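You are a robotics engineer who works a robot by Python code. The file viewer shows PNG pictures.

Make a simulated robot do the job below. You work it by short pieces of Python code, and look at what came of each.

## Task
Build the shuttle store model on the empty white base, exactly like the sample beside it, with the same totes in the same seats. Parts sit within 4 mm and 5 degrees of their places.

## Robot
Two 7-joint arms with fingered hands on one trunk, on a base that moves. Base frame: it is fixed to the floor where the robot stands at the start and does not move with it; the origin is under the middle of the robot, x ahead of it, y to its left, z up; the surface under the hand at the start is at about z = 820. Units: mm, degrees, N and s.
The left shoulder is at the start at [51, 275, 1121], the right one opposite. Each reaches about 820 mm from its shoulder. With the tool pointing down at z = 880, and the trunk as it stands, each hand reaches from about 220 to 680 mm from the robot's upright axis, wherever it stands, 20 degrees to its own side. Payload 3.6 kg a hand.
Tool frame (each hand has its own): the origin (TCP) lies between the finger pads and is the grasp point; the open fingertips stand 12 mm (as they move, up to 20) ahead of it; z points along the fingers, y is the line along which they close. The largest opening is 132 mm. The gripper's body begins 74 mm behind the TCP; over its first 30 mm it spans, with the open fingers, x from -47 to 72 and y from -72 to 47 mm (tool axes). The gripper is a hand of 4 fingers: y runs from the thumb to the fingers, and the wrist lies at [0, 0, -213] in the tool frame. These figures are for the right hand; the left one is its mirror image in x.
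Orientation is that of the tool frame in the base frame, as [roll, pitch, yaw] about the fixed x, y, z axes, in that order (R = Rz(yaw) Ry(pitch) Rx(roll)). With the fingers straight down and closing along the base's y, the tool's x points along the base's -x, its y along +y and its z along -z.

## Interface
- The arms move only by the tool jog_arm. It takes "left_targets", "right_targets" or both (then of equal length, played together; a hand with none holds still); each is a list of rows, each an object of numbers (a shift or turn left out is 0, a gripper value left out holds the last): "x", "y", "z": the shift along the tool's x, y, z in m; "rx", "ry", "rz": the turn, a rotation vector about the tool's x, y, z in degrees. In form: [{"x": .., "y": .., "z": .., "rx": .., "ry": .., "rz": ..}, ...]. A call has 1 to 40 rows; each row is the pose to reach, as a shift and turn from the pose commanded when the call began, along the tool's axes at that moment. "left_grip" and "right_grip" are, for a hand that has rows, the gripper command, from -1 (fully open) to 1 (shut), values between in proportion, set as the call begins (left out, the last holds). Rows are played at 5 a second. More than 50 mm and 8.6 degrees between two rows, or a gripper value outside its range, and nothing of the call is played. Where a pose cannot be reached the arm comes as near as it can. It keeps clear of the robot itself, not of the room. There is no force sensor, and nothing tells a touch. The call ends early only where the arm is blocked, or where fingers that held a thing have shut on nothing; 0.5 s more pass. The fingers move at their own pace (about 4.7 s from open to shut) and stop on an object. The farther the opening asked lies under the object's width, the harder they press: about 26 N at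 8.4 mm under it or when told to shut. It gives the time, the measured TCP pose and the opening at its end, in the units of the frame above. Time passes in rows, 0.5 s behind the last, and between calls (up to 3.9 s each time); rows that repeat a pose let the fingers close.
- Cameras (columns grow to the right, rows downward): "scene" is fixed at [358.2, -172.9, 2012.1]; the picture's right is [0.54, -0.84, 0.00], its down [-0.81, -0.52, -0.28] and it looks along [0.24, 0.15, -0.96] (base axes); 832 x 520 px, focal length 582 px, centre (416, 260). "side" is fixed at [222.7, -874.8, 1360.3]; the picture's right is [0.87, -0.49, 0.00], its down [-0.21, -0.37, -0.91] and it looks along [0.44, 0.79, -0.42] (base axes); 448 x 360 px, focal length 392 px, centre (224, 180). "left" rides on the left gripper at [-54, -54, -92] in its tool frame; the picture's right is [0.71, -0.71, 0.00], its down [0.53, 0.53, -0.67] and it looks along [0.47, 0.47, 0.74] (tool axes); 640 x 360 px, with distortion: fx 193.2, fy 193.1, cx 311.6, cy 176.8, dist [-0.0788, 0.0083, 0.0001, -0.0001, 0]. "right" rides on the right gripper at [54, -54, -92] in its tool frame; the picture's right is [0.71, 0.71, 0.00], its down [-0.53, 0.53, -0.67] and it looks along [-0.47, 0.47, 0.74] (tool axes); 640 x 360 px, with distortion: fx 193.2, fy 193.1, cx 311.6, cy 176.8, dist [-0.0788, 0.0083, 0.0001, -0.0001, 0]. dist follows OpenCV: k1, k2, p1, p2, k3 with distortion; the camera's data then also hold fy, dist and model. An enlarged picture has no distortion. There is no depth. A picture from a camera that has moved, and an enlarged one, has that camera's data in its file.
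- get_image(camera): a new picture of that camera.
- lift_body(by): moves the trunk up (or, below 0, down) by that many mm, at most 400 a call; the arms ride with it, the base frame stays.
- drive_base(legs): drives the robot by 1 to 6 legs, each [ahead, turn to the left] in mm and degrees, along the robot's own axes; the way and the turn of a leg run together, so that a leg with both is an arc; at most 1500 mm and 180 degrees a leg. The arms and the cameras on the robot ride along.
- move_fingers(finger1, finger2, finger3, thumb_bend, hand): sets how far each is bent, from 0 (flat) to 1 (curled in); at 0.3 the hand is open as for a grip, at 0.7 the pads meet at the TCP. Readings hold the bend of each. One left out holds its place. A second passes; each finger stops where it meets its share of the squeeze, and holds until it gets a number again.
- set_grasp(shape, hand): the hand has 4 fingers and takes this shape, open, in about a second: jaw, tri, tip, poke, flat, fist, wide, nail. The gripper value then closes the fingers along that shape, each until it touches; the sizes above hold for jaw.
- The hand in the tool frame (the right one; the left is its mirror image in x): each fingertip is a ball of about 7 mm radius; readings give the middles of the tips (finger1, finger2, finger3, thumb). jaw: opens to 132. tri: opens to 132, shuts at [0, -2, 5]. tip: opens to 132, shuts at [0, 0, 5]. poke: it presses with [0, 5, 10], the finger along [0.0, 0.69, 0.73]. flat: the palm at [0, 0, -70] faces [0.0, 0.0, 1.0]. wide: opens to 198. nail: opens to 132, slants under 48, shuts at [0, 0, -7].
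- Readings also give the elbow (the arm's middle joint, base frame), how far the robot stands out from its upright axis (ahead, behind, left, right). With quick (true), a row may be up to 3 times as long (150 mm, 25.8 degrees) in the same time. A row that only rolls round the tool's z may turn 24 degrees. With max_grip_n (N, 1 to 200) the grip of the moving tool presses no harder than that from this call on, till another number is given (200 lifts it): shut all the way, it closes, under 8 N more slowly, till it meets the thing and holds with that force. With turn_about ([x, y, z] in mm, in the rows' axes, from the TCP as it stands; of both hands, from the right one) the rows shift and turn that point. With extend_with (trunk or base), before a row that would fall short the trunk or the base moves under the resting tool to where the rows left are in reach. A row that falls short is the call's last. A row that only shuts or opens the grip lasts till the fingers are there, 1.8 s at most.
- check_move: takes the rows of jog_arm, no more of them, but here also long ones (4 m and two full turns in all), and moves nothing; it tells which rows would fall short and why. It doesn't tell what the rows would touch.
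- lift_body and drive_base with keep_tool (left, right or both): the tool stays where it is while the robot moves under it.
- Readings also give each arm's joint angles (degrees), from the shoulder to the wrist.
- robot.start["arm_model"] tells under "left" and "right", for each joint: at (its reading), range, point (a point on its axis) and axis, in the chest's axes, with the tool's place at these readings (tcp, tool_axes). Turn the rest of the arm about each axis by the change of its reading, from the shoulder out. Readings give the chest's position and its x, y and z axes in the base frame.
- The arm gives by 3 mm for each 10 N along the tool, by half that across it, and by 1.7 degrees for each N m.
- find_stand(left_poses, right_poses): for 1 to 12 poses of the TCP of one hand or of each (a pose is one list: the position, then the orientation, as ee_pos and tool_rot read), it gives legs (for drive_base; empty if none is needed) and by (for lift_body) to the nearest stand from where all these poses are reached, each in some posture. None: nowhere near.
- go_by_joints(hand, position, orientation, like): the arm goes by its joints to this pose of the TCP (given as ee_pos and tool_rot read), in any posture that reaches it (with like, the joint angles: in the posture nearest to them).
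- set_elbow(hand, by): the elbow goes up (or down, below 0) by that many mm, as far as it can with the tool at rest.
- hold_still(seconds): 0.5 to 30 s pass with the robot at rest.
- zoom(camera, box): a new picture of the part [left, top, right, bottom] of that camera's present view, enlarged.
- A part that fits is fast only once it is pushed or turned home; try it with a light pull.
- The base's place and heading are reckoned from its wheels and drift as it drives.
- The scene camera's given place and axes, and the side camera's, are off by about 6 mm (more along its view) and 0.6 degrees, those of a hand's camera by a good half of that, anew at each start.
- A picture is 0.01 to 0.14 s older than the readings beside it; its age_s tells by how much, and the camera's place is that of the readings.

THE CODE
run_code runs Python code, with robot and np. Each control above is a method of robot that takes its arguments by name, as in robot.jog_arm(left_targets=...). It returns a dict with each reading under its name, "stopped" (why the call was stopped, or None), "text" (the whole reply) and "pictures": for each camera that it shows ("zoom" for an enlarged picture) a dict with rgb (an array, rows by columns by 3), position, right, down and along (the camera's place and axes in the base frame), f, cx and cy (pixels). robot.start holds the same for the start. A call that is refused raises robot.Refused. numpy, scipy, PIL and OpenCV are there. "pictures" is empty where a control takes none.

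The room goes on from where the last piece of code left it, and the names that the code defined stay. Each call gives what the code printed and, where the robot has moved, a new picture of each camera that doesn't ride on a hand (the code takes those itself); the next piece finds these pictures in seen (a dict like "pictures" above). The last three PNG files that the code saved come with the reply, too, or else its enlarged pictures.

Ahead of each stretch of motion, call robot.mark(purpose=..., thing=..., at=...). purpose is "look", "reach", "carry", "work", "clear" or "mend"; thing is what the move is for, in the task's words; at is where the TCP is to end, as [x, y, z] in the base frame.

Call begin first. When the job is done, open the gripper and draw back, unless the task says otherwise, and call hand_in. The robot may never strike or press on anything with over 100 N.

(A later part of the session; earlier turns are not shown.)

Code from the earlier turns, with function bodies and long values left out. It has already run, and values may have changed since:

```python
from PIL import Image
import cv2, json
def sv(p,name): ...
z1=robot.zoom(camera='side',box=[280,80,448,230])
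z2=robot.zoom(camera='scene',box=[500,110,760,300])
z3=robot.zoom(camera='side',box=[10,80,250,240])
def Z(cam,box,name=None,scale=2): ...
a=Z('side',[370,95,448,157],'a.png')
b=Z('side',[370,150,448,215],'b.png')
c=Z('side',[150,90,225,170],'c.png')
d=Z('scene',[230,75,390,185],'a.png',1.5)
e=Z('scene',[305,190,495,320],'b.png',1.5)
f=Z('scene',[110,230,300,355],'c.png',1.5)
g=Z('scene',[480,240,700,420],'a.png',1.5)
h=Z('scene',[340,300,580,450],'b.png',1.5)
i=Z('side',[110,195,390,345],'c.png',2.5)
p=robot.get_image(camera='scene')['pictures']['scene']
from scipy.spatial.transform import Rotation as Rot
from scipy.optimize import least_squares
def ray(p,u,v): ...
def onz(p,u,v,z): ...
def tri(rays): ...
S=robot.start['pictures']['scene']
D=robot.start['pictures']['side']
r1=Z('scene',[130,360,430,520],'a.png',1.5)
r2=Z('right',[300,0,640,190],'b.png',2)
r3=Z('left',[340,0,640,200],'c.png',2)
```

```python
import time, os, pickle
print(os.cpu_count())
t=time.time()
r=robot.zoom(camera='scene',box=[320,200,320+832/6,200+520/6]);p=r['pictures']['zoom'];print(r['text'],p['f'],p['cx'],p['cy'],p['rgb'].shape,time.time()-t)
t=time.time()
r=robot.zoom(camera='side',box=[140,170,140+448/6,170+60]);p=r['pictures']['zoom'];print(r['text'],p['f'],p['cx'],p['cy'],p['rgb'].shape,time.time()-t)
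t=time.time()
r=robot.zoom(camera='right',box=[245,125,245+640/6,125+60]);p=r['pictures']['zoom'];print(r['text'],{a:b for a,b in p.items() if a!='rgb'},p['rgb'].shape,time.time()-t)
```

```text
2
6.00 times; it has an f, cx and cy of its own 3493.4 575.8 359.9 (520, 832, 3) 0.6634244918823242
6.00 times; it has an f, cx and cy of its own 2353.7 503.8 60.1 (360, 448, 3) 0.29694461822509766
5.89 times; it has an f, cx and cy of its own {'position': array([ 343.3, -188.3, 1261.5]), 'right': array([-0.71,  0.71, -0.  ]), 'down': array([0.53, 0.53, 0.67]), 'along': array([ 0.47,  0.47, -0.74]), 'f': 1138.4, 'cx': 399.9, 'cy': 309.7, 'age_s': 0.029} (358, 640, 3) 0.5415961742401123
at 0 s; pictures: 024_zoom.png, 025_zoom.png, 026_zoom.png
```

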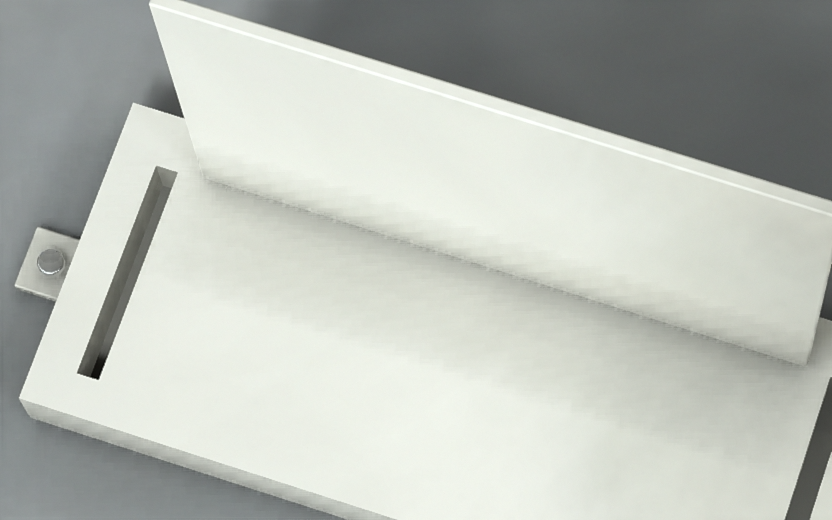

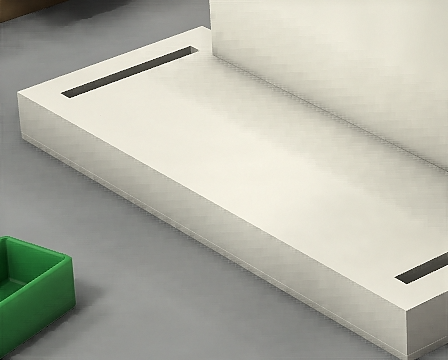

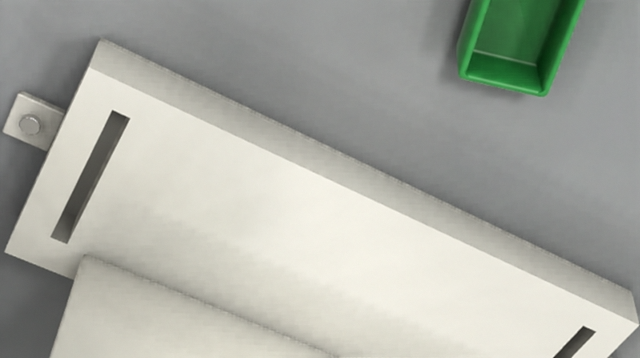

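```python
SZ=dict(scene=(832,520),side=(448,360),left=(640,360),right=(640,360))
last=dict(robot.start)
def quiet(): Image.new('RGB',(8,8)).save('q.png')
def mosaic(cam,box,mag=6):
    W,H=SZ[cam]; tw,th=W/mag,H/mag
    l,t,r,b=box; l=max(0,l);t=max(0,t);r=min(W,r);b=min(H,b)
    ov=0.97 if cam in('scene','side') else 0.9
    nx=max(1,int(np.ceil((r-l-tw)/(tw*ov)))+1); ny=max(1,int(np.ceil((b-t-th)/(th*ov)))+1)
    xs=np.linspace(l,r-tw,nx) if nx>1 else [np.clip((l+r-tw)/2,0,W-tw)]
    ys=np.linspace(t,b-th,ny) if ny>1 else [np.clip((t+b-th)/2,0,H-th)]
    tiles=[robot.zoom(camera=cam,box=[float(x),float(y),float(min(W,x+tw)),float(min(H,y+th))])['pictures']['zoom'] for y in ys for x in xs]
    f=max(p['f'] for p in tiles)
    x0=min(-p['cx']/p['f'] for p in tiles);x1=max((p['rgb'].shape[1]-p['cx'])/p['f'] for p in tiles)
    y0=min(-p['cy']/p['f'] for p in tiles);y1=max((p['rgb'].shape[0]-p['cy'])/p['f'] for p in tiles)
    w,h=int(round((x1-x0)*f)),int(round((y1-y0)*f));cx,cy=-x0*f,-y0*f
    acc=np.zeros((h,w,3),np.float32);ws=np.zeros((h,w),np.float32)
    for p in tiles:
        s=f/p['f'];ph,pw=p['rgb'].shape[:2]
        ox=cx-s*p['cx']+0.5*s-0.5; oy=cy-s*p['cy']+0.5*s-0.5
        X0,Y0=max(0,int(ox)),max(0,int(oy));X1,Y1=min(w,int(ox+s*pw)+1),min(h,int(oy+s*ph)+1)
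        M=np.array([[s,0,ox-X0],[0,s,oy-Y0]])
        wt=np.minimum.outer(np.minimum(np.arange(ph),np.arange(ph)[::-1]),np.minimum(np.arange(pw),np.arange(pw)[::-1])).astype(np.float32)+0.01
        im=cv2.warpAffine(p['rgb'].astype(np.float32),M,(X1-X0,Y1-Y0),flags=cv2.INTER_CUBIC,borderMode=cv2.BORDER_REPLICATE)
        wt=cv2.warpAffine(wt,M,(X1-X0,Y1-Y0))
        acc[Y0:Y1,X0:X1]+=im*wt[...,None];ws[Y0:Y1,X0:X1]+=wt
    out={k:np.array(tiles[0][k],float) for k in('position','right','down','along')}
    out.update(rgb=np.clip(acc/np.maximum(ws,1e-6)[...,None],0,255).astype(np.uint8),f=f,cx=cx,cy=cy,cam=cam,stand=STAND)
    if cam in('left','right'):
        out['ee']=np.array(last[cam+'_ee_pos'],float);out['rot']=np.array(last[cam+'_tool_rot'],float)
    return out
STAND=0
t=time.time()
M0=dict(scene=mosaic('scene',[60,20,760,510]),side=mosaic('side',[0,60,448,360]),right=mosaic('right',[0,0,500,300]),left=mosaic('left',[0,0,470,210]))
print(time.time()-t,{k:v['rgb'].shape for k,v in M0.items()})
print(last['left_ee_pos'],last['left_tool_rot'],M0['left']['right'])
pickle.dump(M0,open('M0.pkl','wb'))
quiet()
```

```text
63.44515800476074 {'scene': (2941, 4202, 3), 'side': (1800, 2688, 3), 'right': (2188, 3600, 3), 'left': (1559, 3377, 3)}
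[460.5, 228.9, 1180.7] [-179.9, 0.0, -179.9] [-0.71 -0.71  0.  ]
at 0 s; pictures: q.png
```

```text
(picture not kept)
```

```python
src=r'''
TH=14.6
def Rz(a):
    a=np.radians(a);return np.array([[np.cos(a),-np.sin(a),0],[np.sin(a),np.cos(a),0],[0,0,1]])
def Ry(a):
    a=np.radians(a);return np.array([[np.cos(a),0,np.sin(a)],[0,1,0],[-np.sin(a),0,np.cos(a)]])
def Rx(a):
    a=np.radians(a);return np.array([[1,0,0],[0,np.cos(a),-np.sin(a)],[0,np.sin(a),np.cos(a)]])
def RPY(r): return Rz(r[2])@Ry(r[1])@Rx(r[0])
def toRPY(R): return Rot.from_matrix(R).as_euler('xyz',degrees=True)
def RV(v): return cv2.Rodrigues(np.radians(np.array(v,float)))[0]
def HT(R,p):
    T=np.eye(4);T[:3,:3]=R;T[:3,3]=p;return T
def inv(T): return HT(T[:3,:3].T,-T[:3,:3].T@T[:3,3])
def app(T,X): return np.asarray(X,float)@T[:3,:3].T+T[:3,3]
def P6(v): return HT(RPY(v[3:6]),v[:3])
def to6(T): return np.r_[T[:3,3],toRPY(T[:3,:3])]
def B2W(stand,Q=None):
    Q=Q or P
    return P6(Q['odo%d'%stand])@HT(Rz(-TH),[0,0,0])
def camT(im,Q=None):
    Q=Q or P
    if '_T' not in im:
        R=np.c_[im['right'],im['down'],im['along']];u,s,vt=np.linalg.svd(R);im['_T']=HT(u@vt,im['position'])
    T=im['_T']@P6(Q['c_'+im['cam']])
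    if im['cam'] in('scene','side'): return HT(Rz(-TH),[0,0,0])@T
    T=B2W(im['stand'],Q)@T
    if 'adj' in im: T=T@P6(Q[im['adj']])
    return T
def proj(im,X,Q=None,T=None):
    c=app(inv(camT(im,Q) if T is None else T),X)
    return c[...,:2]/c[...,2:3]*im['f']+[im['cx']-0.5,im['cy']-0.5],c[...,2]
def wray(im,u,v):
    T=camT(im);d=T[:3,:3]@np.array([(u+0.5-im['cx'])/im['f'],(v+0.5-im['cy'])/im['f'],1]);return T[:3,3],d/np.linalg.norm(d)
def wz(im,u,v,z,ax=2):
    o,d=wray(im,u,v);return o+d*(z-o[ax])/d[ax]
BE=[(0,1),(2,3),(4,5),(6,7),(0,2),(1,3),(4,6),(5,7),(0,4),(1,5),(2,6),(3,7)]
def bedges(b,skip=''):
    x0,x1,y0,y1,z0,z1=b
    c=[(x,y,z) for x in(x0,x1) for y in(y0,y1) for z in(z0,z1)];E=[]
    for k,(a,bb) in enumerate(BE):
        if 'v' in skip and k<4: continue
        if 'b' in skip and k>=4 and a%2==0: continue
        if 't' in skip and k>=4 and a%2==1: continue
        if 'y' in skip and 4<=k<8: continue
        if 'x' in skip and k>=8: continue
        E.append((c[a],c[bb]))
    return E
def rect(x0,x1,y0,y1,z): return bedges((x0,x1,y0,y1,z,z),'vb')
def m_base(d):
    x1,x2,by,bh,sy,sl,sw,wx,wt,wy,wh=d
    B=[(-x1,x2,-by,by,-bh,0),(wx,wx+wt,-wy,wy,0,wh)]
    E=bedges(B[0])+bedges(B[1],'b')
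    for s in(1,-1): E+=rect(-sl,sl,s*sy-sw,s*sy+sw,0)
    return B,E
def m_frame(d):
    fl,ft,pw,ll,lw,lt,z0,z1,z2,z3,H,ch=d
    B=[(-fl,fl,-ft,ft,-z0,-ch)];E=bedges(B[0],'b')+rect(-fl+ch,fl-ch,-ft+ch,ft-ch,0)
    B.append((-fl+ch,fl-ch,-ft+ch,ft-ch,-ch,0))
    for z in(z0,z1,z2,z3):
        b=(-ll,ll,-lw,lw,-z-lt,-z);B.append(b);E+=bedges(b,'vy')
        for x in(-ll,ll):
            for zz in(-z,-z-lt):
                for s in(1,-1):E.append(((x,s*ft,zz),(x,s*lw,zz)))
    for b in((-fl,-fl+pw,-ft,ft,-H+ch,-z0),(fl-pw,fl,-ft,ft,-H+ch,-z0)):
        B.append(b)
    for s in(1,-1):
        for t in(1,-1):
            E.append(((s*fl,t*ft,-H+ch),(s*fl,t*ft,-z0)));E.append(((s*(fl-pw),t*ft,-z3),(s*(fl-pw),t*ft,-z0-8)))
    B.append((-fl,fl,-ft,ft,-H+ch,-z3));E+=rect(-fl+ch,fl-ch,-ft+ch,ft-ch,-H)
    return B,E
def m_deck(d):
    w,l,tp,tr,rw,td,pit,sw=d
    B=[(-w,w,-l,l,0,tp),(-w,-w+rw,-l,l,tp,tr),(w-rw,w,-l,l,tp,tr)]
    E=bedges(B[0],'v')+bedges(B[1],'vb')+bedges(B[2],'vb')
    ys=[-l]+[c*pit+s*sw for c in(-1.5,-.5,.5,1.5) for s in(-1,1)]+[l]
    for k in range(5):
        b=(-w+rw,w-rw,ys[2*k],ys[2*k+1],tp,td);B.append(b);E+=bedges(b,'vy')
    for k in range(4):
        for s in(1,-1):E.append(((s*(w-rw),ys[2*k+1],tp),(s*(w-rw),ys[2*k+2],tp)))
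    return B,E
def m_tote(d):
    l,w,h,t=d
    B=[(-l,l,-w,-w+t,0,h),(-l,l,w-t,w,0,h),(-l,-l+t,-w,w,0,h),(l-t,l,-w,w,0,h),(-l,l,-w,w,0,t)]
    return B,bedges((-l,l,-w,w,0,h))+rect(-l+t,l-t,-w+t,w-t,h)
def m_shut(d):
    l,w,z0,h=d
    B=[(-l,l,-w,w,z0,h)];return B,bedges(B[0])
def m_roof(d):
    w,l,t,sy,sl,sw,gx,gt,gl,gh=d
    B=[(-w,w,-l,l,0,t),(gx-gt,gx+gt,-gl,gl,t,gh)];E=bedges(B[0],'v')+bedges(B[1])
    for s in(1,-1): E+=rect(-sl,sl,s*sy-sw,s*sy+sw,t)
    return B,E
def m_box(d):
    l,w,h=d
    B=[(-l,l,-w,w,-h,0)];return B,bedges(B[0])
MOD=dict(base=m_base,frame=m_frame,deck=m_deck,tote=m_tote,shut=m_shut,roof=m_roof,table=m_box,ped=m_box,holder=m_box,rail=m_box)
def objT(n,Q=None): return P6((Q or P)[n])
def model(n,Q=None):
    k=KIND[n];B,E=MOD[k]((Q or P)['d_'+k]);return np.array(B,float),np.array(E,float)
def visible(X,C,names,eps=0.15):
    vis=np.ones(len(X),bool)
    for n in names:
        Ti=inv(objT(n));x=app(Ti,X);c=app(Ti,C);d=c-x;d[np.abs(d)<1e-9]=1e-9
        for b in model(n)[0]:
            lo=b[0::2]+eps;hi=b[1::2]-eps
            t0=(lo-x)/d;t1=(hi-x)/d
            a=np.minimum(t0,t1).max(1);bb=np.maximum(t0,t1).min(1)
            vis&=~((a<bb)&(bb>0)&(a<1))
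    return vis
def samples(im,n,occ,step=2.0,margin=1.0):
    B,E=model(n);idx=[];ts=[]
    for k,(a,b) in enumerate(E):
        L=np.linalg.norm(b-a)
        if L<2*margin+0.5: continue
        m=int(np.clip(L/step,2,60 if margin>0 else 400));idx+=[k]*m;ts+=list(np.linspace(margin/L,1-margin/L,m))
    idx=np.array(idx);ts=np.array(ts)
    X=app(objT(n),E[idx,0]*(1-ts[:,None])+E[idx,1]*ts[:,None])
    dirs=(E[idx,1]-E[idx,0])@objT(n)[:3,:3].T;dirs/=np.linalg.norm(dirs,axis=1)[:,None]
    uv,z=proj(im,X);h,w=im['rgb'].shape[:2]
    ok=(z>20)&(uv[:,0]>3)&(uv[:,0]<w-4)&(uv[:,1]>3)&(uv[:,1]<h-4)
    if ok.any(): ok[ok]=visible(X[ok],camT(im)[:3,3],set(occ)|{n})
    if 'mask' in im and ok.any(): ok[ok]=im['mask'][uv[ok,1].astype(int),uv[ok,0].astype(int)]==0
    tn=proj(im,X+0.1*dirs)[0]-uv;tn/=np.linalg.norm(tn,axis=1)[:,None]+1e-12
    return idx[ok],ts[ok],uv[ok],np.c_[-tn[ok,1],tn[ok,0]],z[ok]
def overlay(im,names,occ=None,box=None,name='a.png',maxw=1100,pad=25,col=(255,0,255),draw=True,step=1.0):
    occ=names if occ is None else occ
    U=[samples(im,n,occ,step,0)[2] for n in names];A=np.vstack(U) if U else None
    h,w=im['rgb'].shape[:2]
    if box is None: box=[A[:,0].min()-pad,A[:,1].min()-pad,A[:,0].max()+pad,A[:,1].max()+pad] if A is not None and len(A) else [0,0,w,h]
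    l,t,r,b=int(max(0,box[0])),int(max(0,box[1])),int(min(w,box[2])),int(min(h,box[3]))
    s=min(maxw/(r-l),maxw*0.8/(b-t),6)
    out=cv2.warpAffine(im['rgb'] if s>0.8 else cv2.GaussianBlur(im['rgb'],(0,0),0.4/s),np.array([[s,0,(0.5-l)*s-0.5],[0,s,(0.5-t)*s-0.5]]),(int((r-l)*s),int((b-t)*s)),flags=cv2.INTER_CUBIC)
    if draw and A is not None:
        for u,v in A: cv2.circle(out,(int(round((u+0.5-l)*s-0.5)),int(round((v+0.5-t)*s-0.5))),1 if s>1.8 else 0,col,-1)
    if name: Image.fromarray(out).save(name);print(name,'origin',l,t,'scale %.3f'%s);VIEW[name]=(im,l,t,s)
    return out
VIEW={}
def pk(name,u,v):
    im,l,t,s=VIEW[name];return im,(u+0.5)/s+l-0.5,(v+0.5)/s+t-0.5
def tile(ims,name,cols=None):
    cols=cols or len(ims);rows=[ims[k:k+cols] for k in range(0,len(ims),cols)]
    R=[np.hstack([np.pad(a,((0,max(x.shape[0] for x in r)-a.shape[0]),(0,4),(0,0))) for a in r]) for r in rows]
    Image.fromarray(np.vstack([np.pad(a,((0,4),(0,max(x.shape[1] for x in R)-a.shape[1]),(0,0))) for a in R])).save(name)
def measure(im,n,occ,rng,thr=5):
    idx,ts,uv,nr,z=samples(im,n,occ)
    if len(idx)==0: return None
    s=np.arange(-rng-2,rng+2.01,0.5);tn=np.c_[nr[:,1],-nr[:,0]];pr=0
    for o in(-2,-1,0,1,2):
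        g=(uv+tn*o)[:,None,:]+nr[:,None,:]*s[None,:,None]
        pr=pr+cv2.remap(im['rgb'],g[...,0].astype(np.float32),g[...,1].astype(np.float32),cv2.INTER_LINEAR,borderMode=cv2.BORDER_REPLICATE).astype(np.float32)/5
    from scipy.ndimage import gaussian_filter1d
    G=np.linalg.norm(gaussian_filter1d(pr,1.2,axis=1,order=1,mode='nearest')*2,axis=2)
    pkk=np.zeros_like(G,bool);pkk[:,1:-1]=(G[:,1:-1]>=G[:,:-2])&(G[:,1:-1]>G[:,2:])
    sc=G*pkk*(np.abs(s)<=rng)*np.exp(-0.5*(s/(rng*0.9))**2);j=np.clip(sc.argmax(1),1,len(s)-2);r=np.arange(len(j))
    a,b,c=G[r,j-1],G[r,j],G[r,j+1];off=s[j]+0.5*0.5*(a-c)/(a-2*b+c-1e-9)
    ok=(sc[r,j]>0)&(b>thr)&(pr.sum(2).min(1)>0)
    q=uv+nr*off[:,None]
    # an image edge belongs to the nearest parallel model edge only
    i2,_,u2,n2,_=samples(im,n,occ,0.7,0)
    from scipy.spatial import cKDTree
    dd,nn=cKDTree(u2).query(q,k=min(12,len(u2)))
    if nn.ndim==2:
        par=(np.abs((n2[nn]*nr[:,None]).sum(2))>0.97)&(i2[nn]!=idx[:,None])&(dd<rng+6)
        dn=np.abs(((q[:,None]-u2[nn])*n2[nn]).sum(2))
        ok&=~(par&(dn<np.abs(off)[:,None]-0.05)).any(1)
    return dict(im=im,n=n,idx=idx[ok],ts=ts[ok],q=q[ok],nr=nr[ok],w=np.clip(b[ok]/25,0.25,1),off=off[ok],tot=len(ok))
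def solve(meas,free,priors=(),pts=(),link=None,fs=0.6,nfev=12):
    keys=[(k,j) for k,js in free.items() for j in js];x0=np.array([P[k][j] for k,j in keys],float)
    def mk(x):
        Q=dict(P)
        for k in free: Q[k]=np.array(P[k],float)
        for (k,j),v in zip(keys,x+x0):Q[k][j]=v
        if link: link(Q)
        return Q
    def res(x):
        Q=mk(x);R=[];Ec={};Tc={}
        for m in meas:
            if m['n'] not in Ec: Ec[m['n']]=app(objT(m['n'],Q),model(m['n'],Q)[1])
            if id(m['im']) not in Tc: Tc[id(m['im'])]=camT(m['im'],Q)
            E=Ec[m['n']];X=E[m['idx'],0]*(1-m['ts'][:,None])+E[m['idx'],1]*m['ts'][:,None]
            r=((proj(m['im'],X,Q,Tc[id(m['im'])])[0]-m['q'])*m['nr']).sum(1);m['r']=r
            R.append(m['w']*np.sign(r)*fs*np.sqrt(np.log1p((r/fs)**2)))
        for (im,u,v),n,X in pts:
            X=X(Q) if callable(X) else X
            R.append(proj(im,app(objT(n,Q),X) if n else X,Q)[0]-[u,v])
        for pr in priors:
            if callable(pr): R.append(np.atleast_1d(pr(Q)))
            else: R.append((Q[pr[0]]-np.array(pr[1]))/np.array(pr[2]))
        R.append(x*1e-3)
        return np.concatenate(R)
    def jac(x):
        r0=res(x);return np.array([(res(x+1e-4*e)-r0)/1e-4 for e in np.eye(len(x))]).T
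    s=least_squares(res,np.zeros(len(x0)),jac=jac,x_scale='jac',max_nfev=nfev)
    res(s.x);P.update(mk(s.x));return s
def fit(views,free,rngs=(8,4,2),priors=(),link=None,pts=(),verbose=True):
    for rng in rngs:
        meas=[m for im,names,occ in views for n in names for m in [measure(im,n,list(names)+list(occ),rng)] if m is not None and len(m['idx'])]
        s=solve(meas,free,priors,pts,link,fs=max(0.5,rng/4))
    if verbose: print('; '.join('%s/%s %d/%d %.2f'%(m['im']['cam'],m['n'],(np.abs(m['r'])<1).sum(),m['tot'],np.median(np.abs(m['r']))) for m in meas))
    return s
'''
open('kit.py','w').write(src);exec(src)
A=lambda *a:np.array(a,float)
P={'odo0':np.zeros(6)}
for c_ in SZ:P['c_'+c_]=np.zeros(6)
sc,sd,hr,hl=M0['scene'],M0['side'],M0['right'],M0['left']
overlay(hr,[],name='a.png',maxw=1500);overlay(hl,[],name='b.png',box=[300,100,2200,1300],maxw=1400)
```

```text
a.png origin 0 0 scale 0.417
b.png origin 300 100 scale 0.737
at 0 s; pictures: a.png, b.png
```

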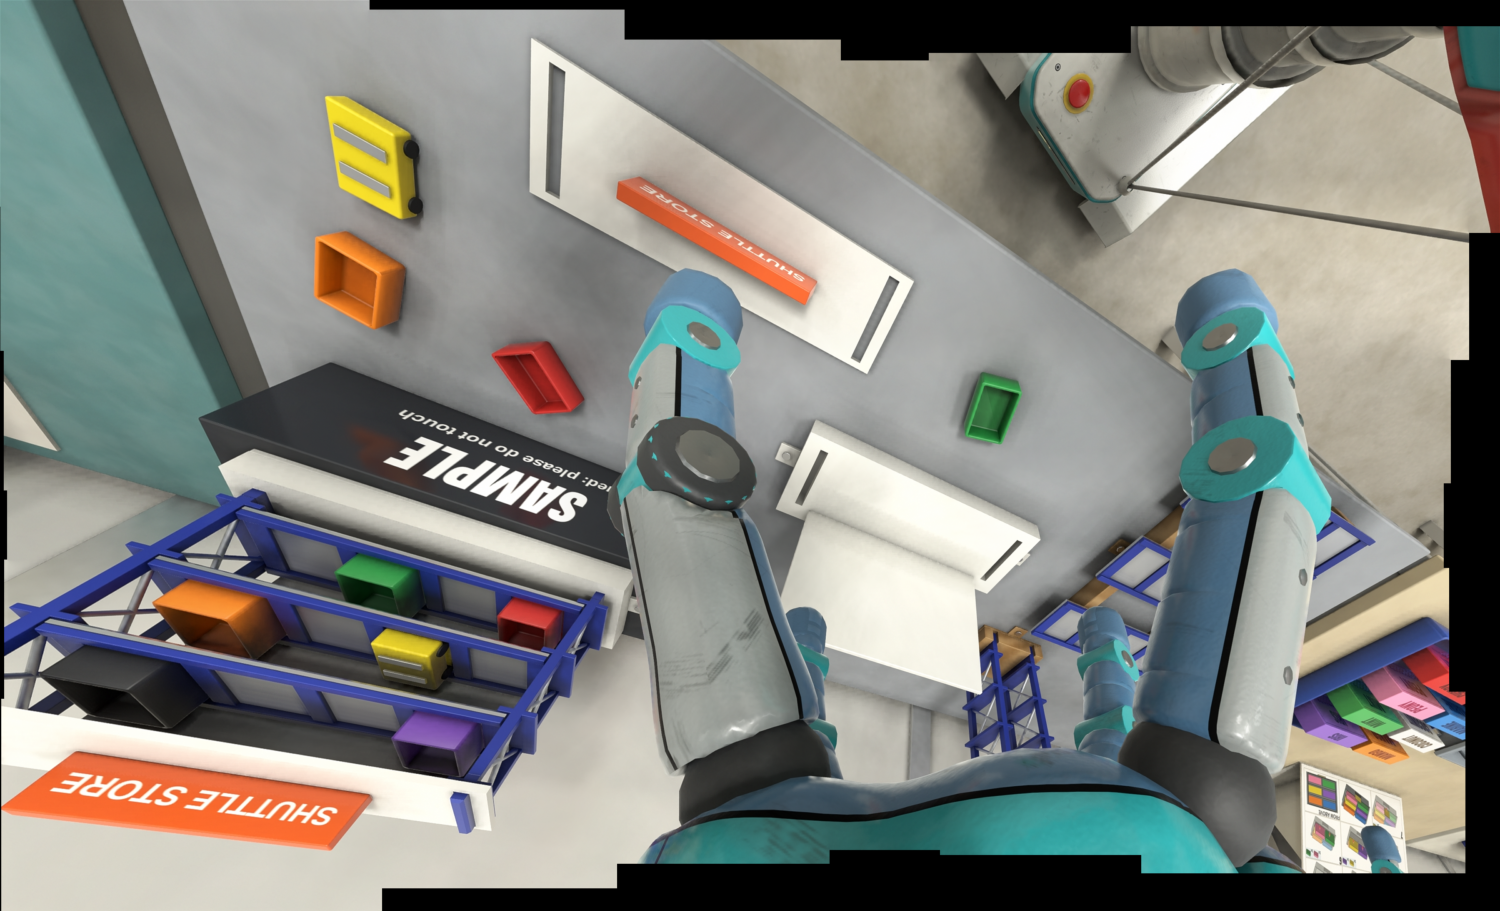

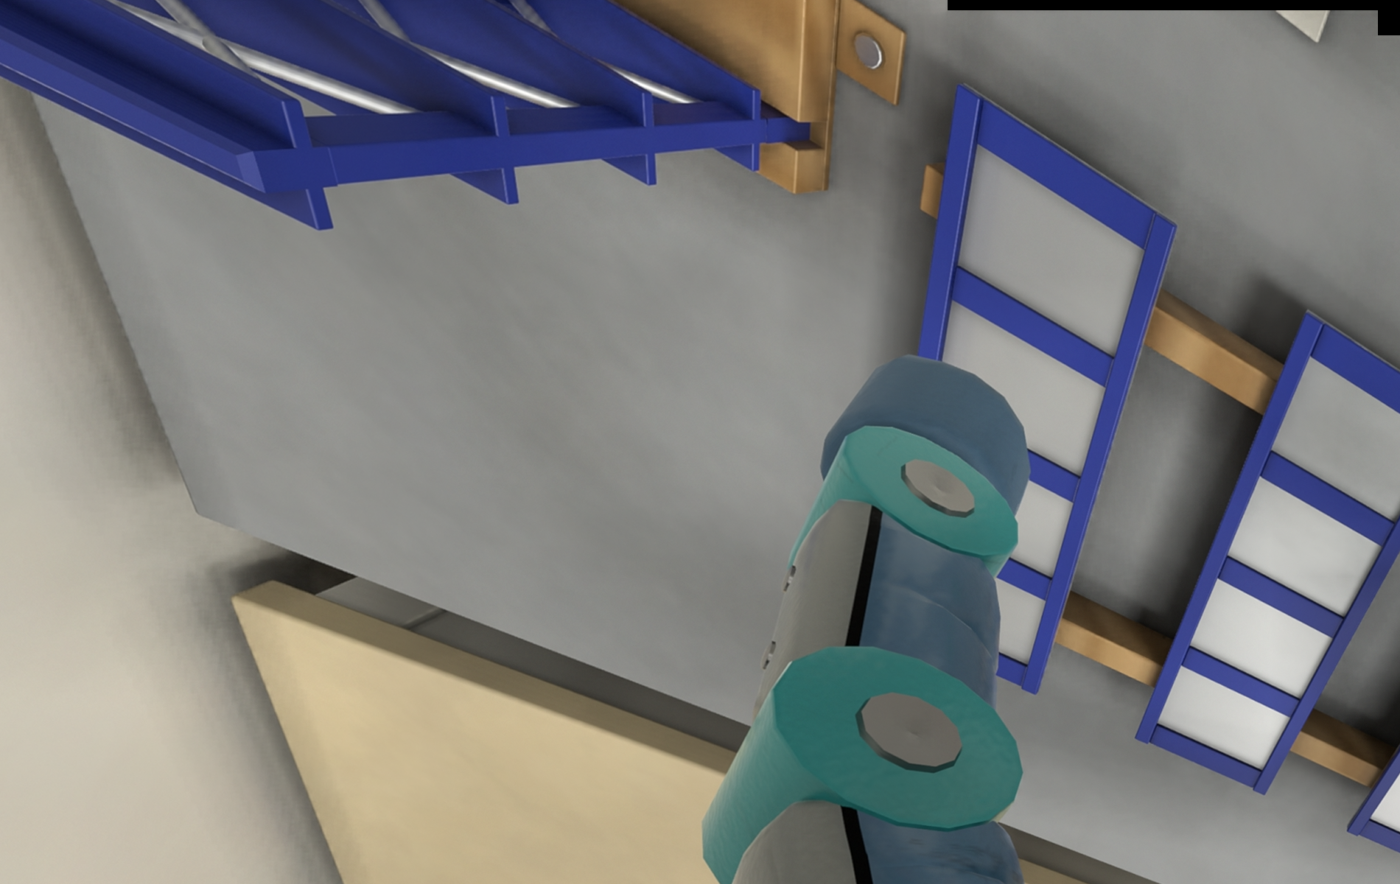

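```python
for p_,c_ in((e,'scene'),(d,'scene'),(f,'scene'),(g,'scene'),(h,'scene'),(S,'scene'),(i,'side'),(c,'side'),(a,'side'),(b,'side'),(D,'side'),(z3['pictures']['zoom'],'side'),(z1['pictures']['zoom'],'side'),(z2['pictures']['zoom'],'scene'),(r1,'scene'),(r2,'right'),(r3,'left')):
    p_['cam']=c_;p_['stand']=0
OLD=dict(e=(e,1.5),d=(d,1.5),f=(f,1.5),g=(g,1.5),h=(h,1.5),S=(S,2),i=(i,2.5),c=(c,2),a=(a,2),b=(b,2),z3=(z3['pictures']['zoom'],1),z1=(z1['pictures']['zoom'],1),z2=(z2['pictures']['zoom'],1),r1=(r1,1.5),r2=(r2,2),r3=(r3,2))
VIEW['R']=VIEW['a.png'];VIEW['L']=VIEW['b.png']
def K(n,u,v):
    if n in OLD: return OLD[n][0],u/OLD[n][1]-.5,v/OLD[n][1]-.5
    return pk(n,u,v)
KIND=dict(base='base',roof='roof',dA='deck',dB='deck',dC='deck',f1='frame',f2='frame',table='table')
P.update(base=A(610,-118,848,0,0,0),d_base=A(57,57,144,28,126,41,4.5,40,5,112,165),roof=A(432,-374,820,0,0,0),d_roof=A(47,140,5,126,41,5,0,6,70,40),
 dA=A(385,290,848,0,0,0),dB=A(515,290,848,0,0,0),dC=A(645,290,848,0,0,0),d_deck=A(39,120,3,8,9,5,56,21),f1=A(795,173,1042,0,0,0),f2=A(795,104,1042,0,0,0),
 d_frame=A(40,4,10,40,14,3,14,74,134,194,222,1.5),table=A(683,-118,820,0,0,0),d_table=A(350,620,30))
pts=[]
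def add(n,X,*obs):
    for o in obs: pts.append((K(*o),n,X))
db=lambda Q:Q['d_base'];dr=lambda Q:Q['d_roof'];dd_=lambda Q:Q['d_deck'];df=lambda Q:Q['d_frame'];dt=lambda Q:Q['d_table']
add('base',lambda Q:(-db(Q)[0],db(Q)[2],0),('e',164,459),('i',132,202),('R',1040,539))
add('base',lambda Q:(-db(Q)[0],-db(Q)[2],0),('e',959,714),('i',393,348),('R',811,434))
add('base',lambda Q:(-db(Q)[0],-db(Q)[2],-db(Q)[3]),('i',393,381),('R',815,421))
add('base',lambda Q:(db(Q)[1],-db(Q)[2],0),('e',1057,406),('i',518,284),('R',777,509))
add('base',lambda Q:(db(Q)[1],db(Q)[2],0),('e',277,163),('R',985,593))
add('base',lambda Q:(db(Q)[7],-db(Q)[9],db(Q)[10]),('e',986,275),('c',799,519))
add('base',lambda Q:(db(Q)[7],db(Q)[9],db(Q)[10]),('e',293,65),('c',314,345))
for (sx,sy_,sw_),o in {(1,1,1):(301,226),(1,1,-1):(322,232),(-1,1,-1):(243,439),(-1,1,1):(221,433),(1,-1,1):(975,438),(1,-1,-1):(997,444),(-1,-1,-1):(928,659),(-1,-1,1):(906,652)}.items():
    add('base',lambda Q,sx=sx,sy_=sy_,sw_=sw_:(sx*db(Q)[5],sy_*db(Q)[4]+sw_*db(Q)[6],0),('e',)+o)
for (sx,sy_),o in {(1,-1):[('h',1174,440),('i',623,631),('R',531,191)],(-1,-1):[('h',1114,681),('i',490,729),('R',531,39)],(1,1):[('h',485,212),('i',274,405),('R',867,374)],(-1,1):[('i',146,467),('R',914,282)]}.items():
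    add('roof',lambda Q,sx=sx,sy_=sy_:(sx*dr(Q)[0],sy_*dr(Q)[1],dr(Q)[2]),*o)
for (sx,sy_),o in {(1,-1):[('h',985,481),('i',464,549),('R',617,198)],(-1,-1):[('h',978,508),('i',451,556)],(1,1):[('h',631,363),('i',290,438),('R',808,304)],(-1,1):[('h',620,390),('i',276,443)]}.items():
    add('roof',lambda Q,sx=sx,sy_=sy_:(dr(Q)[6]+sx*dr(Q)[7],sy_*dr(Q)[8],dr(Q)[9]),*o)
DK=dict(dA={(-1,1):[('f',167,483),('z3',36,196)],(-1,-1):[('f',851,713),('z3',97,240)],(1,-1):[('f',943,481),('z3',147,224)],(1,1):[('f',273,260),('z3',82,183)]},
 dB={(-1,1):[('f',345,106),('z3',113,176),('L',1262,793)],(-1,-1):[('f',1009,323),('z3',179,214)],(1,-1):[('f',1098,103),('z3',221,201),('L',1308,312)],(1,1):[('L',1136,738),('z3',152,166)]},
 dC={(-1,1):[('L',1033,692),('z3',180,158)],(-1,-1):[('L',1173,226),('z3',249,191),('S',584,445)],(1,-1):[('L',958,86),('z3',285,180),('S',609,378)],(1,1):[('z3',215,148)]})
for n,dct in DK.items():
    for (sx,sy_),o in dct.items(): add(n,lambda Q,sx=sx,sy_=sy_:(sx*dd_(Q)[0],sy_*dd_(Q)[1],dd_(Q)[3]),*o)
FR=dict(f2={(-1,-1,0):[('d',645,399)],(1,-1,0):[('d',753,149),('c',549,139)],(-1,1,0):[('d',560,375),('c',339,165)],(-1,-1,1):[('d',686,491)],(1,-1,1):[('d',784,252),('c',556,275)],(-1,-1,2):[('d',720,581)],(1,-1,2):[('d',815,351)],(-1,-1,3):[('d',754,663)],(1,-1,3):[('d',842,440)]},
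 f1={(-1,-1,0):[('d',403,324),('L',283,100)],(1,-1,0):[('d',514,78)],(-1,1,0):[('d',318,299),('c',225,131),('L',318,229)],(-1,-1,1):[('d',451,420),('L',492,97)],(-1,1,1):[('L',508,204),('c',237,268)],(-1,-1,2):[('d',496,512),('L',643,93)],(-1,1,2):[('L',648,184),('c',248,406)],(-1,-1,3):[('d',540,598),('L',752,91)],(-1,1,3):[('L',751,170),('c',260,540)]})
for n,dct in FR.items():
    for (sx,sy_,k),o in dct.items(): add(n,lambda Q,sx=sx,sy_=sy_,k=k:(sx*df(Q)[3],sy_*df(Q)[4],-df(Q)[6+k]),*o)
for n,o in (('f1',[('d',351,291),('c',243,103)]),('f2',[('d',597,362),('c',360,139)])): add(n,(-38.5,0,0),*o)
for (sx,sy_),o in {(-1,1):[('S',150,597)],(-1,-1):[('S',1320,993)],(1,1):[('S',420,62),('L',198,513)]}.items():
    add('table',lambda Q,sx=sx,sy_=sy_:(sx*dt(Q)[0],sy_*dt(Q)[1],0),*o)
CP=[('c_scene',np.zeros(6),[5,5,9,.5,.5,.5]),('c_side',np.zeros(6),[5,5,9,.5,.5,.5]),('c_left',np.zeros(6),[2.5,2.5,4,.3,.3,.3]),('c_right',np.zeros(6),[2.5,2.5,4,.3,.3,.3])]
XYZY=[0,1,2,5];ALL=range(6)
free={n:XYZY for n in KIND};free.update({'c_'+c_:ALL for c_ in SZ});free.update(d_base=[0,1,2,3,4,5,6,7,9,10],d_roof=[0,1,6,7,8,9],d_deck=[0,1],d_frame=[3,4,6,7,8,9],d_table=[0,1])
s=solve([],free,CP,pts,nfev=30)
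print(np.sqrt(np.mean(s.fun[:2*len(pts)]**2)))
for k,v in P.items():print(k,v)
```

```text
0.9808575063025791
odo0 [0. 0. 0. 0. 0. 0.]
c_scene [10.82 -9.17  5.91 -0.59 -0.88  0.11]
c_side [-7.3  -5.29 16.11 -0.19 -0.2   0.73]
c_left [-1.92 -1.82  0.64 -1.39  0.21 -0.01]
c_right [ 2.11 -3.18 -9.15 -0.41  0.51  0.12]
base [ 600.87 -112.74  855.74    0.      0.     -0.11]
d_base [ 53.63  58.71 142.24  23.5  123.05  39.38   3.9   43.82   5.   110.6  157.97]
roof [ 427.96 -367.87  827.62    0.      0.     -0.21]
d_roof [ 45.9  137.57   5.   126.    41.     5.     0.08   4.77  68.87  35.86]
dA [385.18 242.   864.68   0.     0.     0.06]
dB [517.83 242.75 862.75   0.     0.     0.05]
dC [651.54 244.35 859.33   0.     0.    -0.18]
d_deck [ 38.58 118.61   3.     8.     9.     5.    56.    21.  ]
f1 [ 789.98  176.4  1043.62    0.      0.      0.25]
f2 [ 789.96  107.22 1042.39    0.      0.     -0.29]
d_frame [ 40.     4.    10.    38.89  12.45   3.    11.48  64.49 120.11 175.62 222.     1.5 ]
table [ 671.37 -109.58  825.28    0.      0.     -0.04]
d_table [343.18 615.89  30.  ]
at 0 s; pictures: none, as the robot has not moved
```

```python
rr=s.fun[:2*len(pts)].reshape(-1,2)
for p_,r_ in zip(pts,rr):
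    if np.abs(r_).max()>2.2: print(p_[0][0]['cam'],p_[1],np.array(p_[0][1:]),r_)
P['d_roof'][3:6]=[123,40,4.5];P['d_frame'][0]=38.5;P['d_frame'][1]=3.7;P['d_frame'][10]=210;P['d_deck'][6]=55.5
overlay(sc,['base','dA','dB','dC','f1','f2'],name='a.png',maxw=1500)
overlay(sd,['base','dA','dB','dC','f1','f2'],name='b.png',maxw=1500)
```

```text
right base [1947.1 1042.3] [ 0.68 -2.66]
right base [1865.5 1222.3] [-2.98  0.49]
right base [2364.7 1423.9] [ 2.71 -0.35]
scene base [656.83 182.83] [-2.53 -0.25]
scene base [194.83  42.83] [-2.71 -2.34]
right roof [1275.1  459.1] [-2.53  1.57]
scene roof [420.17 241.5 ] [-2.34  0.75]
right roof [1939.9  730.3] [-3.08  1.92]
scene f2 [429.5 265.5] [2.9  0.14]
scene f2 [502.17 441.5 ] [-2.75 -0.39]
a.png origin 406 340 scale 0.717
b.png origin 153 198 scale 1.148
at 0 s; pictures: a.png, b.png
```

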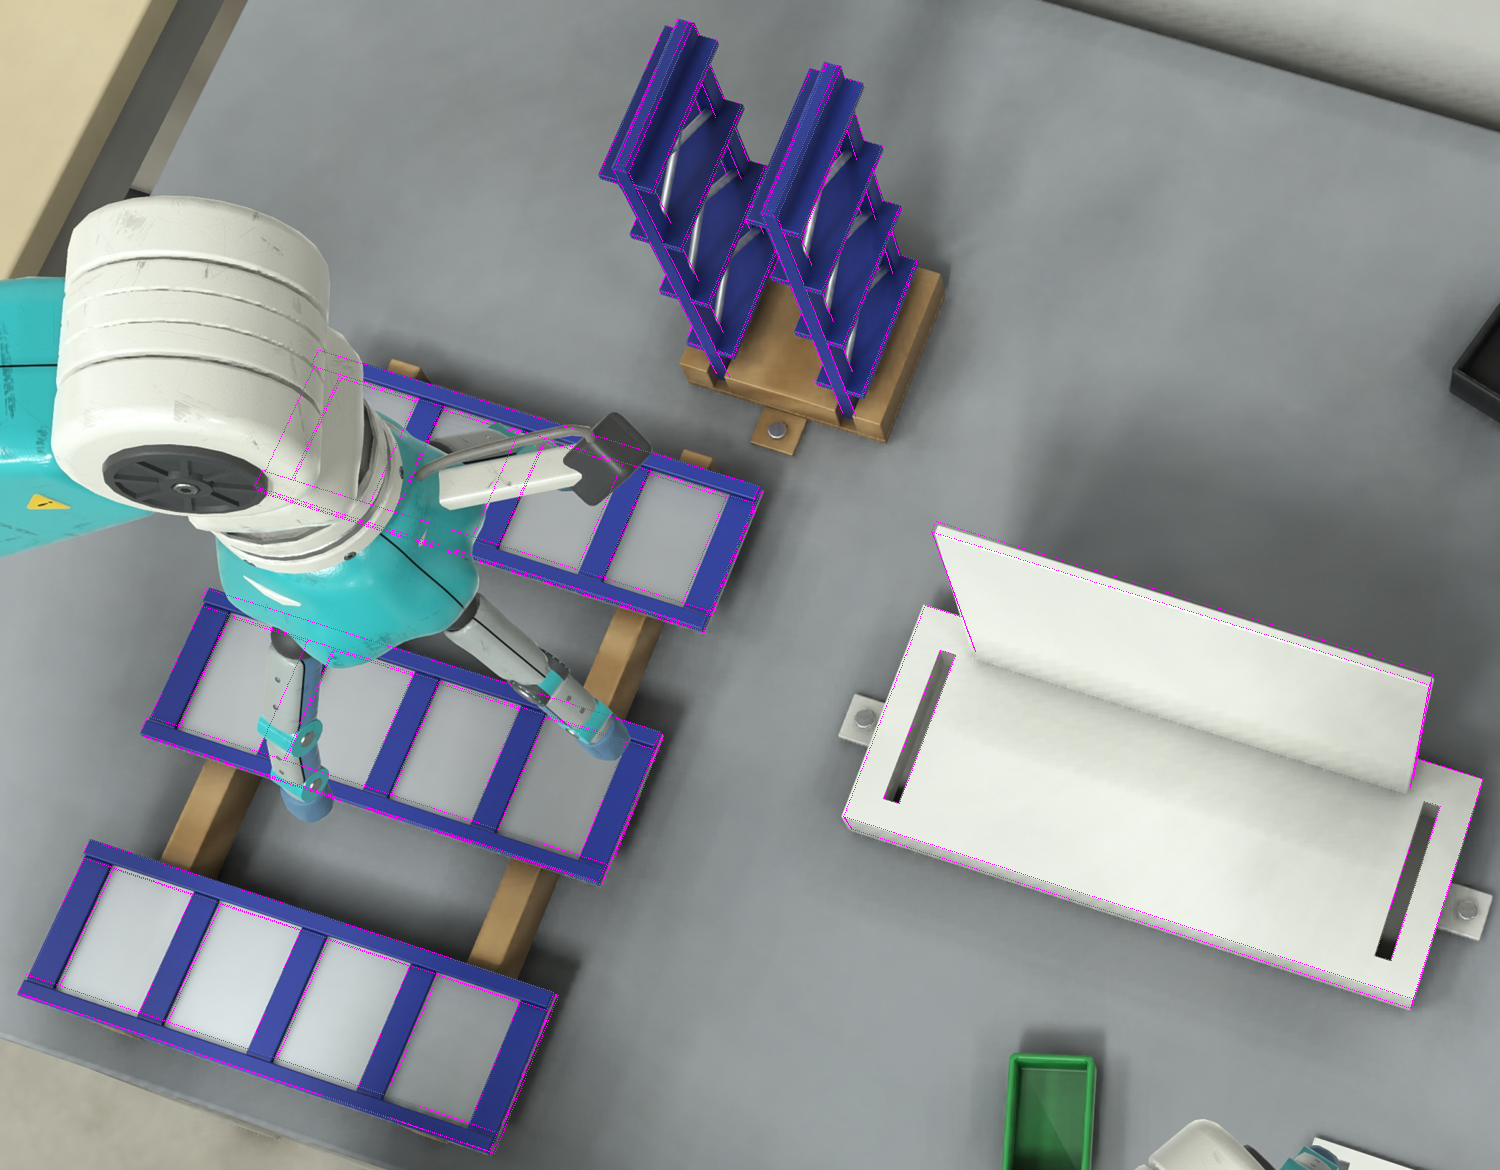

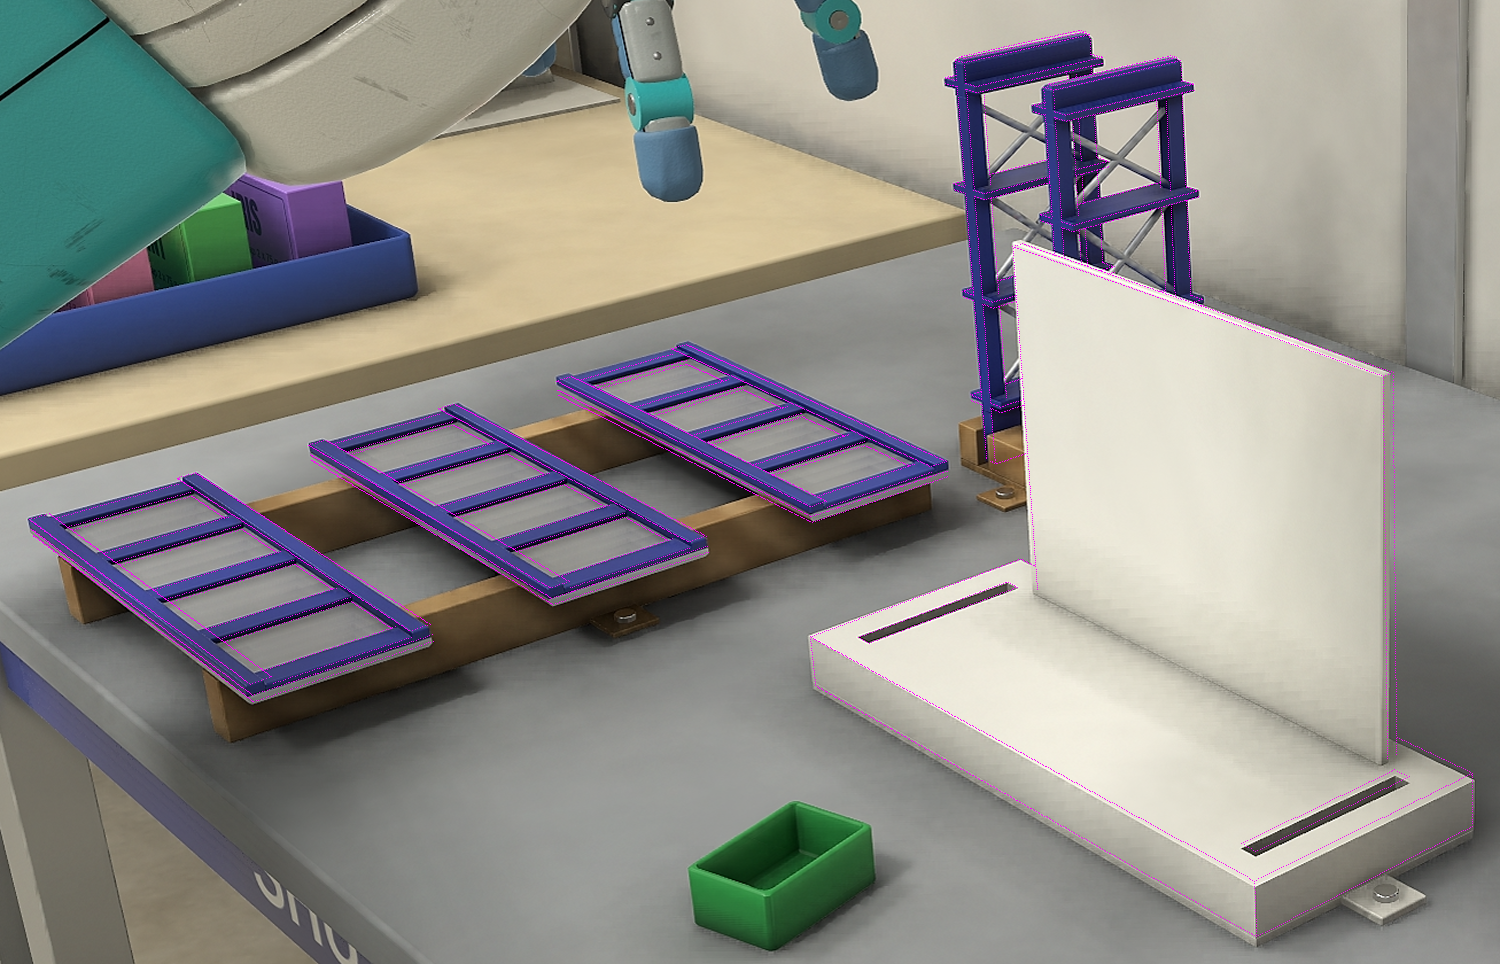

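```python
src2=r'''
class SOL: pass
def solve(meas,free,priors=(),pts=(),link=None,fs=0.6,nfev=4):
    keys=[(k,j) for k,js in free.items() for j in js];x0=np.array([P[k][j] for k,j in keys],float)
    def mk(x):
        Q=dict(P)
        for k in free: Q[k]=np.array(P[k],float)
        for (k,j),v in zip(keys,x+x0):Q[k][j]=v
        if link: link(Q)
        return Q
    def res(x):
        Q=mk(x);R=[];Ec={};Tc={}
        for m in meas:
            if m['n'] not in Ec: Ec[m['n']]=app(objT(m['n'],Q),model(m['n'],Q)[1])
            if id(m['im']) not in Tc: Tc[id(m['im'])]=camT(m['im'],Q)
            E=Ec[m['n']];X=E[m['idx'],0]*(1-m['ts'][:,None])+E[m['idx'],1]*m['ts'][:,None]
            r=((proj(m['im'],X,Q,Tc[id(m['im'])])[0]-m['q'])*m['nr']).sum(1);m['r']=r
            R.append(r)
        for (im,u,v),n,X in pts:
            X=X(Q) if callable(X) else X
            R.append(proj(im,app(objT(n,Q),X) if n else X,Q)[0]-[u,v])
        for pr in priors:
            if callable(pr): R.append(np.atleast_1d(pr(Q)))
            else: R.append((Q[pr[0]]-np.array(pr[1]))/np.array(pr[2]))
        R.append(x*1e-2)
        return np.concatenate(R)
    w0=np.concatenate([m['w']*0.5 for m in meas]) if meas else np.zeros(0);ne=len(w0)
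    x=np.zeros(len(x0))
    for it in range(nfev):
        r0=res(x);J=np.array([(res(x+1e-4*e)-r0)/1e-4 for e in np.eye(len(x))]).T;dx=np.zeros(len(x));w=np.ones(len(r0))
        for k in range(15 if ne else 1):
            r=r0+J@dx;ff=fs*max(1,3-0.5*k) if it==0 else fs
            w[:ne]=w0**2/(1+(r[:ne]/ff)**2)
            H=J.T@(J*w[:,None]);dx=-np.linalg.solve(H,J.T@(w*r0))
        x=x+dx
        if np.abs(dx).max()<0.05:break
    s=SOL();s.fun=res(x);P.update(mk(x));s.sd=dict(zip(keys,np.sqrt(np.diag(np.linalg.inv(H)))));return s
def addmask(view,poly):
    im=VIEW[view][0]
    if 'mask' not in im: im['mask']=np.zeros(im['rgb'].shape[:2],np.uint8)
    cv2.fillPoly(im['mask'],[np.array([pk(view,*p)[1:] for p in poly]).astype(np.int32)],1)
'''
open('kit.py','a').write(src2);exec(src2)
addmask('a.png',[(0,190),(330,190),(375,390),(420,440),(620,400),(660,450),(610,510),(490,520),(490,590),(640,730),(620,770),(450,640),(330,680),(335,825),(280,825),(255,640),(0,560)])
addmask('R',[(650,290),(690,260),(745,290),(760,500),(790,600),(830,605),(840,770),(1070,740),(1075,605),(1140,600),(1175,290),(1240,260),(1290,330),(1340,520),(1290,911),(640,911),(675,770),(605,500)])
s=solve([],free,CP,pts,nfev=20)
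print(np.sqrt(np.mean(s.fun[:2*len(pts)]**2)))
P['d_base'][8]=3;P['d_deck'][4]=7.5;P['d_frame'][2]=8
views0=[(sc,['base','roof','dA','dB','dC','f1','f2'],[]),(sd,['base','roof','dA','dB','dC','f1','f2'],[]),(hr,['base','roof'],[]),(hl,['dA','dB','dC','f1'],[])]
free2={n:XYZY for n in ['base','roof','dA','dB','dC']};free2.update(f1=ALL,f2=ALL);free2.update({'c_'+c_:ALL for c_ in SZ});free2.update(d_base=range(11),d_roof=range(10),d_deck=range(8),d_frame=range(10))
t=time.time()
s=fit(views0,free2,(6,4,3,2),CP);print(time.time()-t)
for k,v in P.items():print(k,v)
```

```text
0.9808565724192215
scene/base 690/818 0.07; scene/roof 478/735 0.14; scene/dA 680/1014 0.21; scene/dB 502/730 0.20; scene/dC 405/537 0.20; scene/f1 674/798 0.34; scene/f2 614/846 0.42; side/base 796/819 0.09; side/roof 704/734 0.10; side/dA 944/992 0.26; side/dB 939/988 0.21; side/dC 933/984 0.25; side/f1 616/683 0.13; side/f2 505/546 0.18; right/base 628/744 0.13; right/roof 605/676 0.13; left/dA 697/1009 0.39; left/dB 636/977 0.31; left/dC 468/1013 0.23; left/f1 539/762 0.37
4.994029521942139
odo0 [0. 0. 0. 0. 0. 0.]
c_scene [ 0.01 -2.43 -1.92 -0.07 -0.03 -0.09]
c_side [-3.45 -2.1   9.34 -0.13  0.07  0.  ]
c_left [-1.5  -1.02  4.81 -0.11 -0.3  -0.25]
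c_right [-1.45 -0.88 -7.54 -0.12  0.17  0.03]
base [ 608.46 -116.93  849.16    0.      0.     -0.04]
d_base [ 54.83  59.82 144.48  25.35 124.45  40.1    4.06  41.37   3.73 111.56 163.18]
roof [ 433.07 -375.35  823.25    0.      0.     -0.26]
d_roof [ 46.83 139.4    4.92 124.39  40.48   4.69   0.12   5.4   69.6   36.74]
dA [389.64 240.96 854.27   0.     0.    -0.02]
dB [524.02 241.01 854.24   0.     0.    -0.03]
dC [658.6  241.92 853.97   0.     0.    -0.05]
d_deck [ 39.7  119.29   3.23   7.6    7.7    5.66  55.68  21.13]
f1 [ 797.9   178.08 1038.19   -1.7    -0.     -0.  ]
f2 [ 797.75  108.33 1038.23   -1.72    0.02   -0.07]
d_frame [ 39.61   3.87   9.43  39.44  12.69   4.01  10.99  63.69 118.41 173.16 210.     1.5 ]
table [ 671.37 -109.58  825.28    0.      0.     -0.04]
d_table [343.17 615.88  30.  ]
at 0 s; pictures: none, as the robot has not moved
```

```python
SCALE=lambda Q:(Q['d_base'][4]-125)/0.02
s=fit(views0,free2,(2,),CP+[SCALE],verbose=False)
for k in ['c_scene','c_side','c_left','c_right','base','d_base','roof','d_roof','d_deck','d_frame']:print(k,P[k])
ZT=P['base'][2]-P['d_base'][3];print('table z',ZT)
def T3(*obs): return tri([wray(*K(*o)) for o in obs])
print('sample roof FR',T3(('z2',705,333),('a',603,349)),'BR',T3(('z2',733,188),('a',818,239)),'FL',T3(('z2',237,195),('z1',90,46)))
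print('ped FR top',T3(('g',1076,182),('R',200,417)),'FR bot',T3(('g',973,236),('R',330,363)),'FL bot',T3(('z2',90,369),('i',657,316)))
TO=dict(green=('h',[(116,111),(219,114),(210,271),(107,268)]),purple=('g',[(267,47),(342,76),(300,183),(225,152)]),red=('g',[(523,243),(598,221),(643,338),(567,362)]),orange=('g',[(833,342),(909,384),(858,493),(780,450)]),
  black=('S',[(962,286),(988,303),(959,345),(931,327)]),shuttle=('g',[(721,546),(797,572),(764,698),(686,671)]))
for n,(v,cs) in TO.items():
    X=np.array([wz(*K(v,*c_),ZT+(26 if n!='shuttle' else 20)) for c_ in cs]);m_=X.mean(0);dv=(X[0]+X[1]-X[2]-X[3])/2
    print(n,m_,np.degrees(np.arctan2(dv[1],dv[0])),np.linalg.norm(dv),np.linalg.norm(X[0]-X[1]))
    P[n]=A(m_[0],m_[1],ZT,0,0,np.degrees(np.arctan2(dv[1],dv[0])));KIND[n]='tote' if n!='shuttle' else 'shut'
P['d_tote']=A(30,20,26,2.5);P['d_shut']=A(30,18,3,20)
TN=list(TO)
fr={n:[0,1,5] for n in TN};fr.update(d_tote=range(4),d_shut=range(4))
s=fit([(sc,TN,[]),(sd,['green','purple','red','orange','shuttle'],[]),(hr,['green','red','orange','shuttle'],[])],fr,(6,4,3))
for k in fr:print(k,P[k])
tile([overlay(im,[n],name=None,maxw=330) for im,ns in((sc,['green','black','purple','shuttle']),(sd,['green','orange','red','shuttle'])) for n in ns],'a.png',4)
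```

```text
c_scene [ 0.35 -2.61 -5.21 -0.06 -0.03 -0.09]
c_side [-2.64 -0.78  5.95 -0.13  0.07  0.01]
c_left [-2.41 -0.59  5.2  -0.11 -0.31 -0.24]
c_right [-1.51 -1.46 -8.05 -0.12  0.17  0.04]
base [ 609.22 -116.7   847.32    0.      0.     -0.05]
d_base [ 55.07  60.08 145.12  25.46 125.    40.28   4.08  41.55   3.75 112.05 163.88]
roof [ 433.06 -376.23  821.26    0.      0.     -0.27]
d_roof [ 47.03 140.02   4.94 124.94  40.66   4.71   0.12   5.42  69.91  36.9 ]
d_deck [ 39.88 119.87   3.27   7.65   7.74   5.77  55.91  21.2 ]
d_frame [ 39.78   3.89   9.48  39.62  12.74   4.03  11.04  63.97 118.92 173.91 210.     1.5 ]
table z 821.8572981024454
sample roof FR (array([ 749.47, -646.91, 1141.53]), [np.float64(0.6879352668494568), np.float64(0.6879352668494871)]) BR (array([ 845.46, -646.93, 1141.3 ]), [np.float64(0.14842837926542635), np.float64(0.14842837926564545)]) FL (array([ 749.25, -367.16, 1141.69]), [np.float64(0.48147116201593604), np.float64(0.48147116201581563)])
ped FR top (array([ 730.4 , -681.8 ,  928.56]), [np.float64(0.31582607257508466), np.float64(0.3158260725751143)]) FR bot (array([ 729.22, -680.04,  823.84]), [np.float64(0.48046434198634286), np.float64(0.4804643419863274)]) FL bot (array([ 728.63, -332.75,  829.1 ]), [np.float64(0.5467042347723773), np.float64(0.5467042347723226)])
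green [ 446.8  -116.    847.86] 16.085492778444877 61.05627503077599 40.24264048494348
purple [ 676.48 -344.91  847.86] -5.013800836840136 57.58747540483302 38.5071437307768
red [ 637.03 -502.1   847.86] 34.39616691984957 58.98872574106813 37.96279712231177
orange [ 616.75 -632.18  847.86] -12.223171418871846 58.65844199734244 38.80548604489395
black [ 895.07 -212.42  847.86] -16.45212599378703 60.98082193082616 34.96075239854828
shuttle [ 511.47 -608.92  841.86] -2.3086848231755472 60.046046610728744 35.81212243543845
scene/green 141/269 0.90; scene/purple 167/269 0.58; scene/red 150/269 0.90; scene/orange 192/268 0.64; scene/black 189/268 0.31; scene/shuttle 134/159 0.39; side/green 155/268 0.28; side/purple 158/268 0.16; side/red 136/270 0.55; side/orange 103/268 0.65; side/shuttle 134/159 0.29; right/green 215/268 0.53; right/red 163/268 0.48; right/orange 83/268 1.26; right/shuttle 118/159 0.36
green [ 447.25 -115.7   821.86    0.      0.     15.97]
purple [ 676.44 -345.    821.86    0.      0.     -4.81]
red [ 637.19 -502.24  821.86    0.      0.     34.94]
orange [ 617.07 -632.28  821.86    0.      0.    -12.26]
black [ 895.88 -210.83  821.86    0.      0.    -16.48]
shuttle [ 512.02 -609.48  821.86    0.      0.     -2.7 ]
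d_tote [29.07 19.32 26.03  1.99]
d_shut [29.75 18.35  3.5  17.15]
at 0 s; pictures: a.png
```

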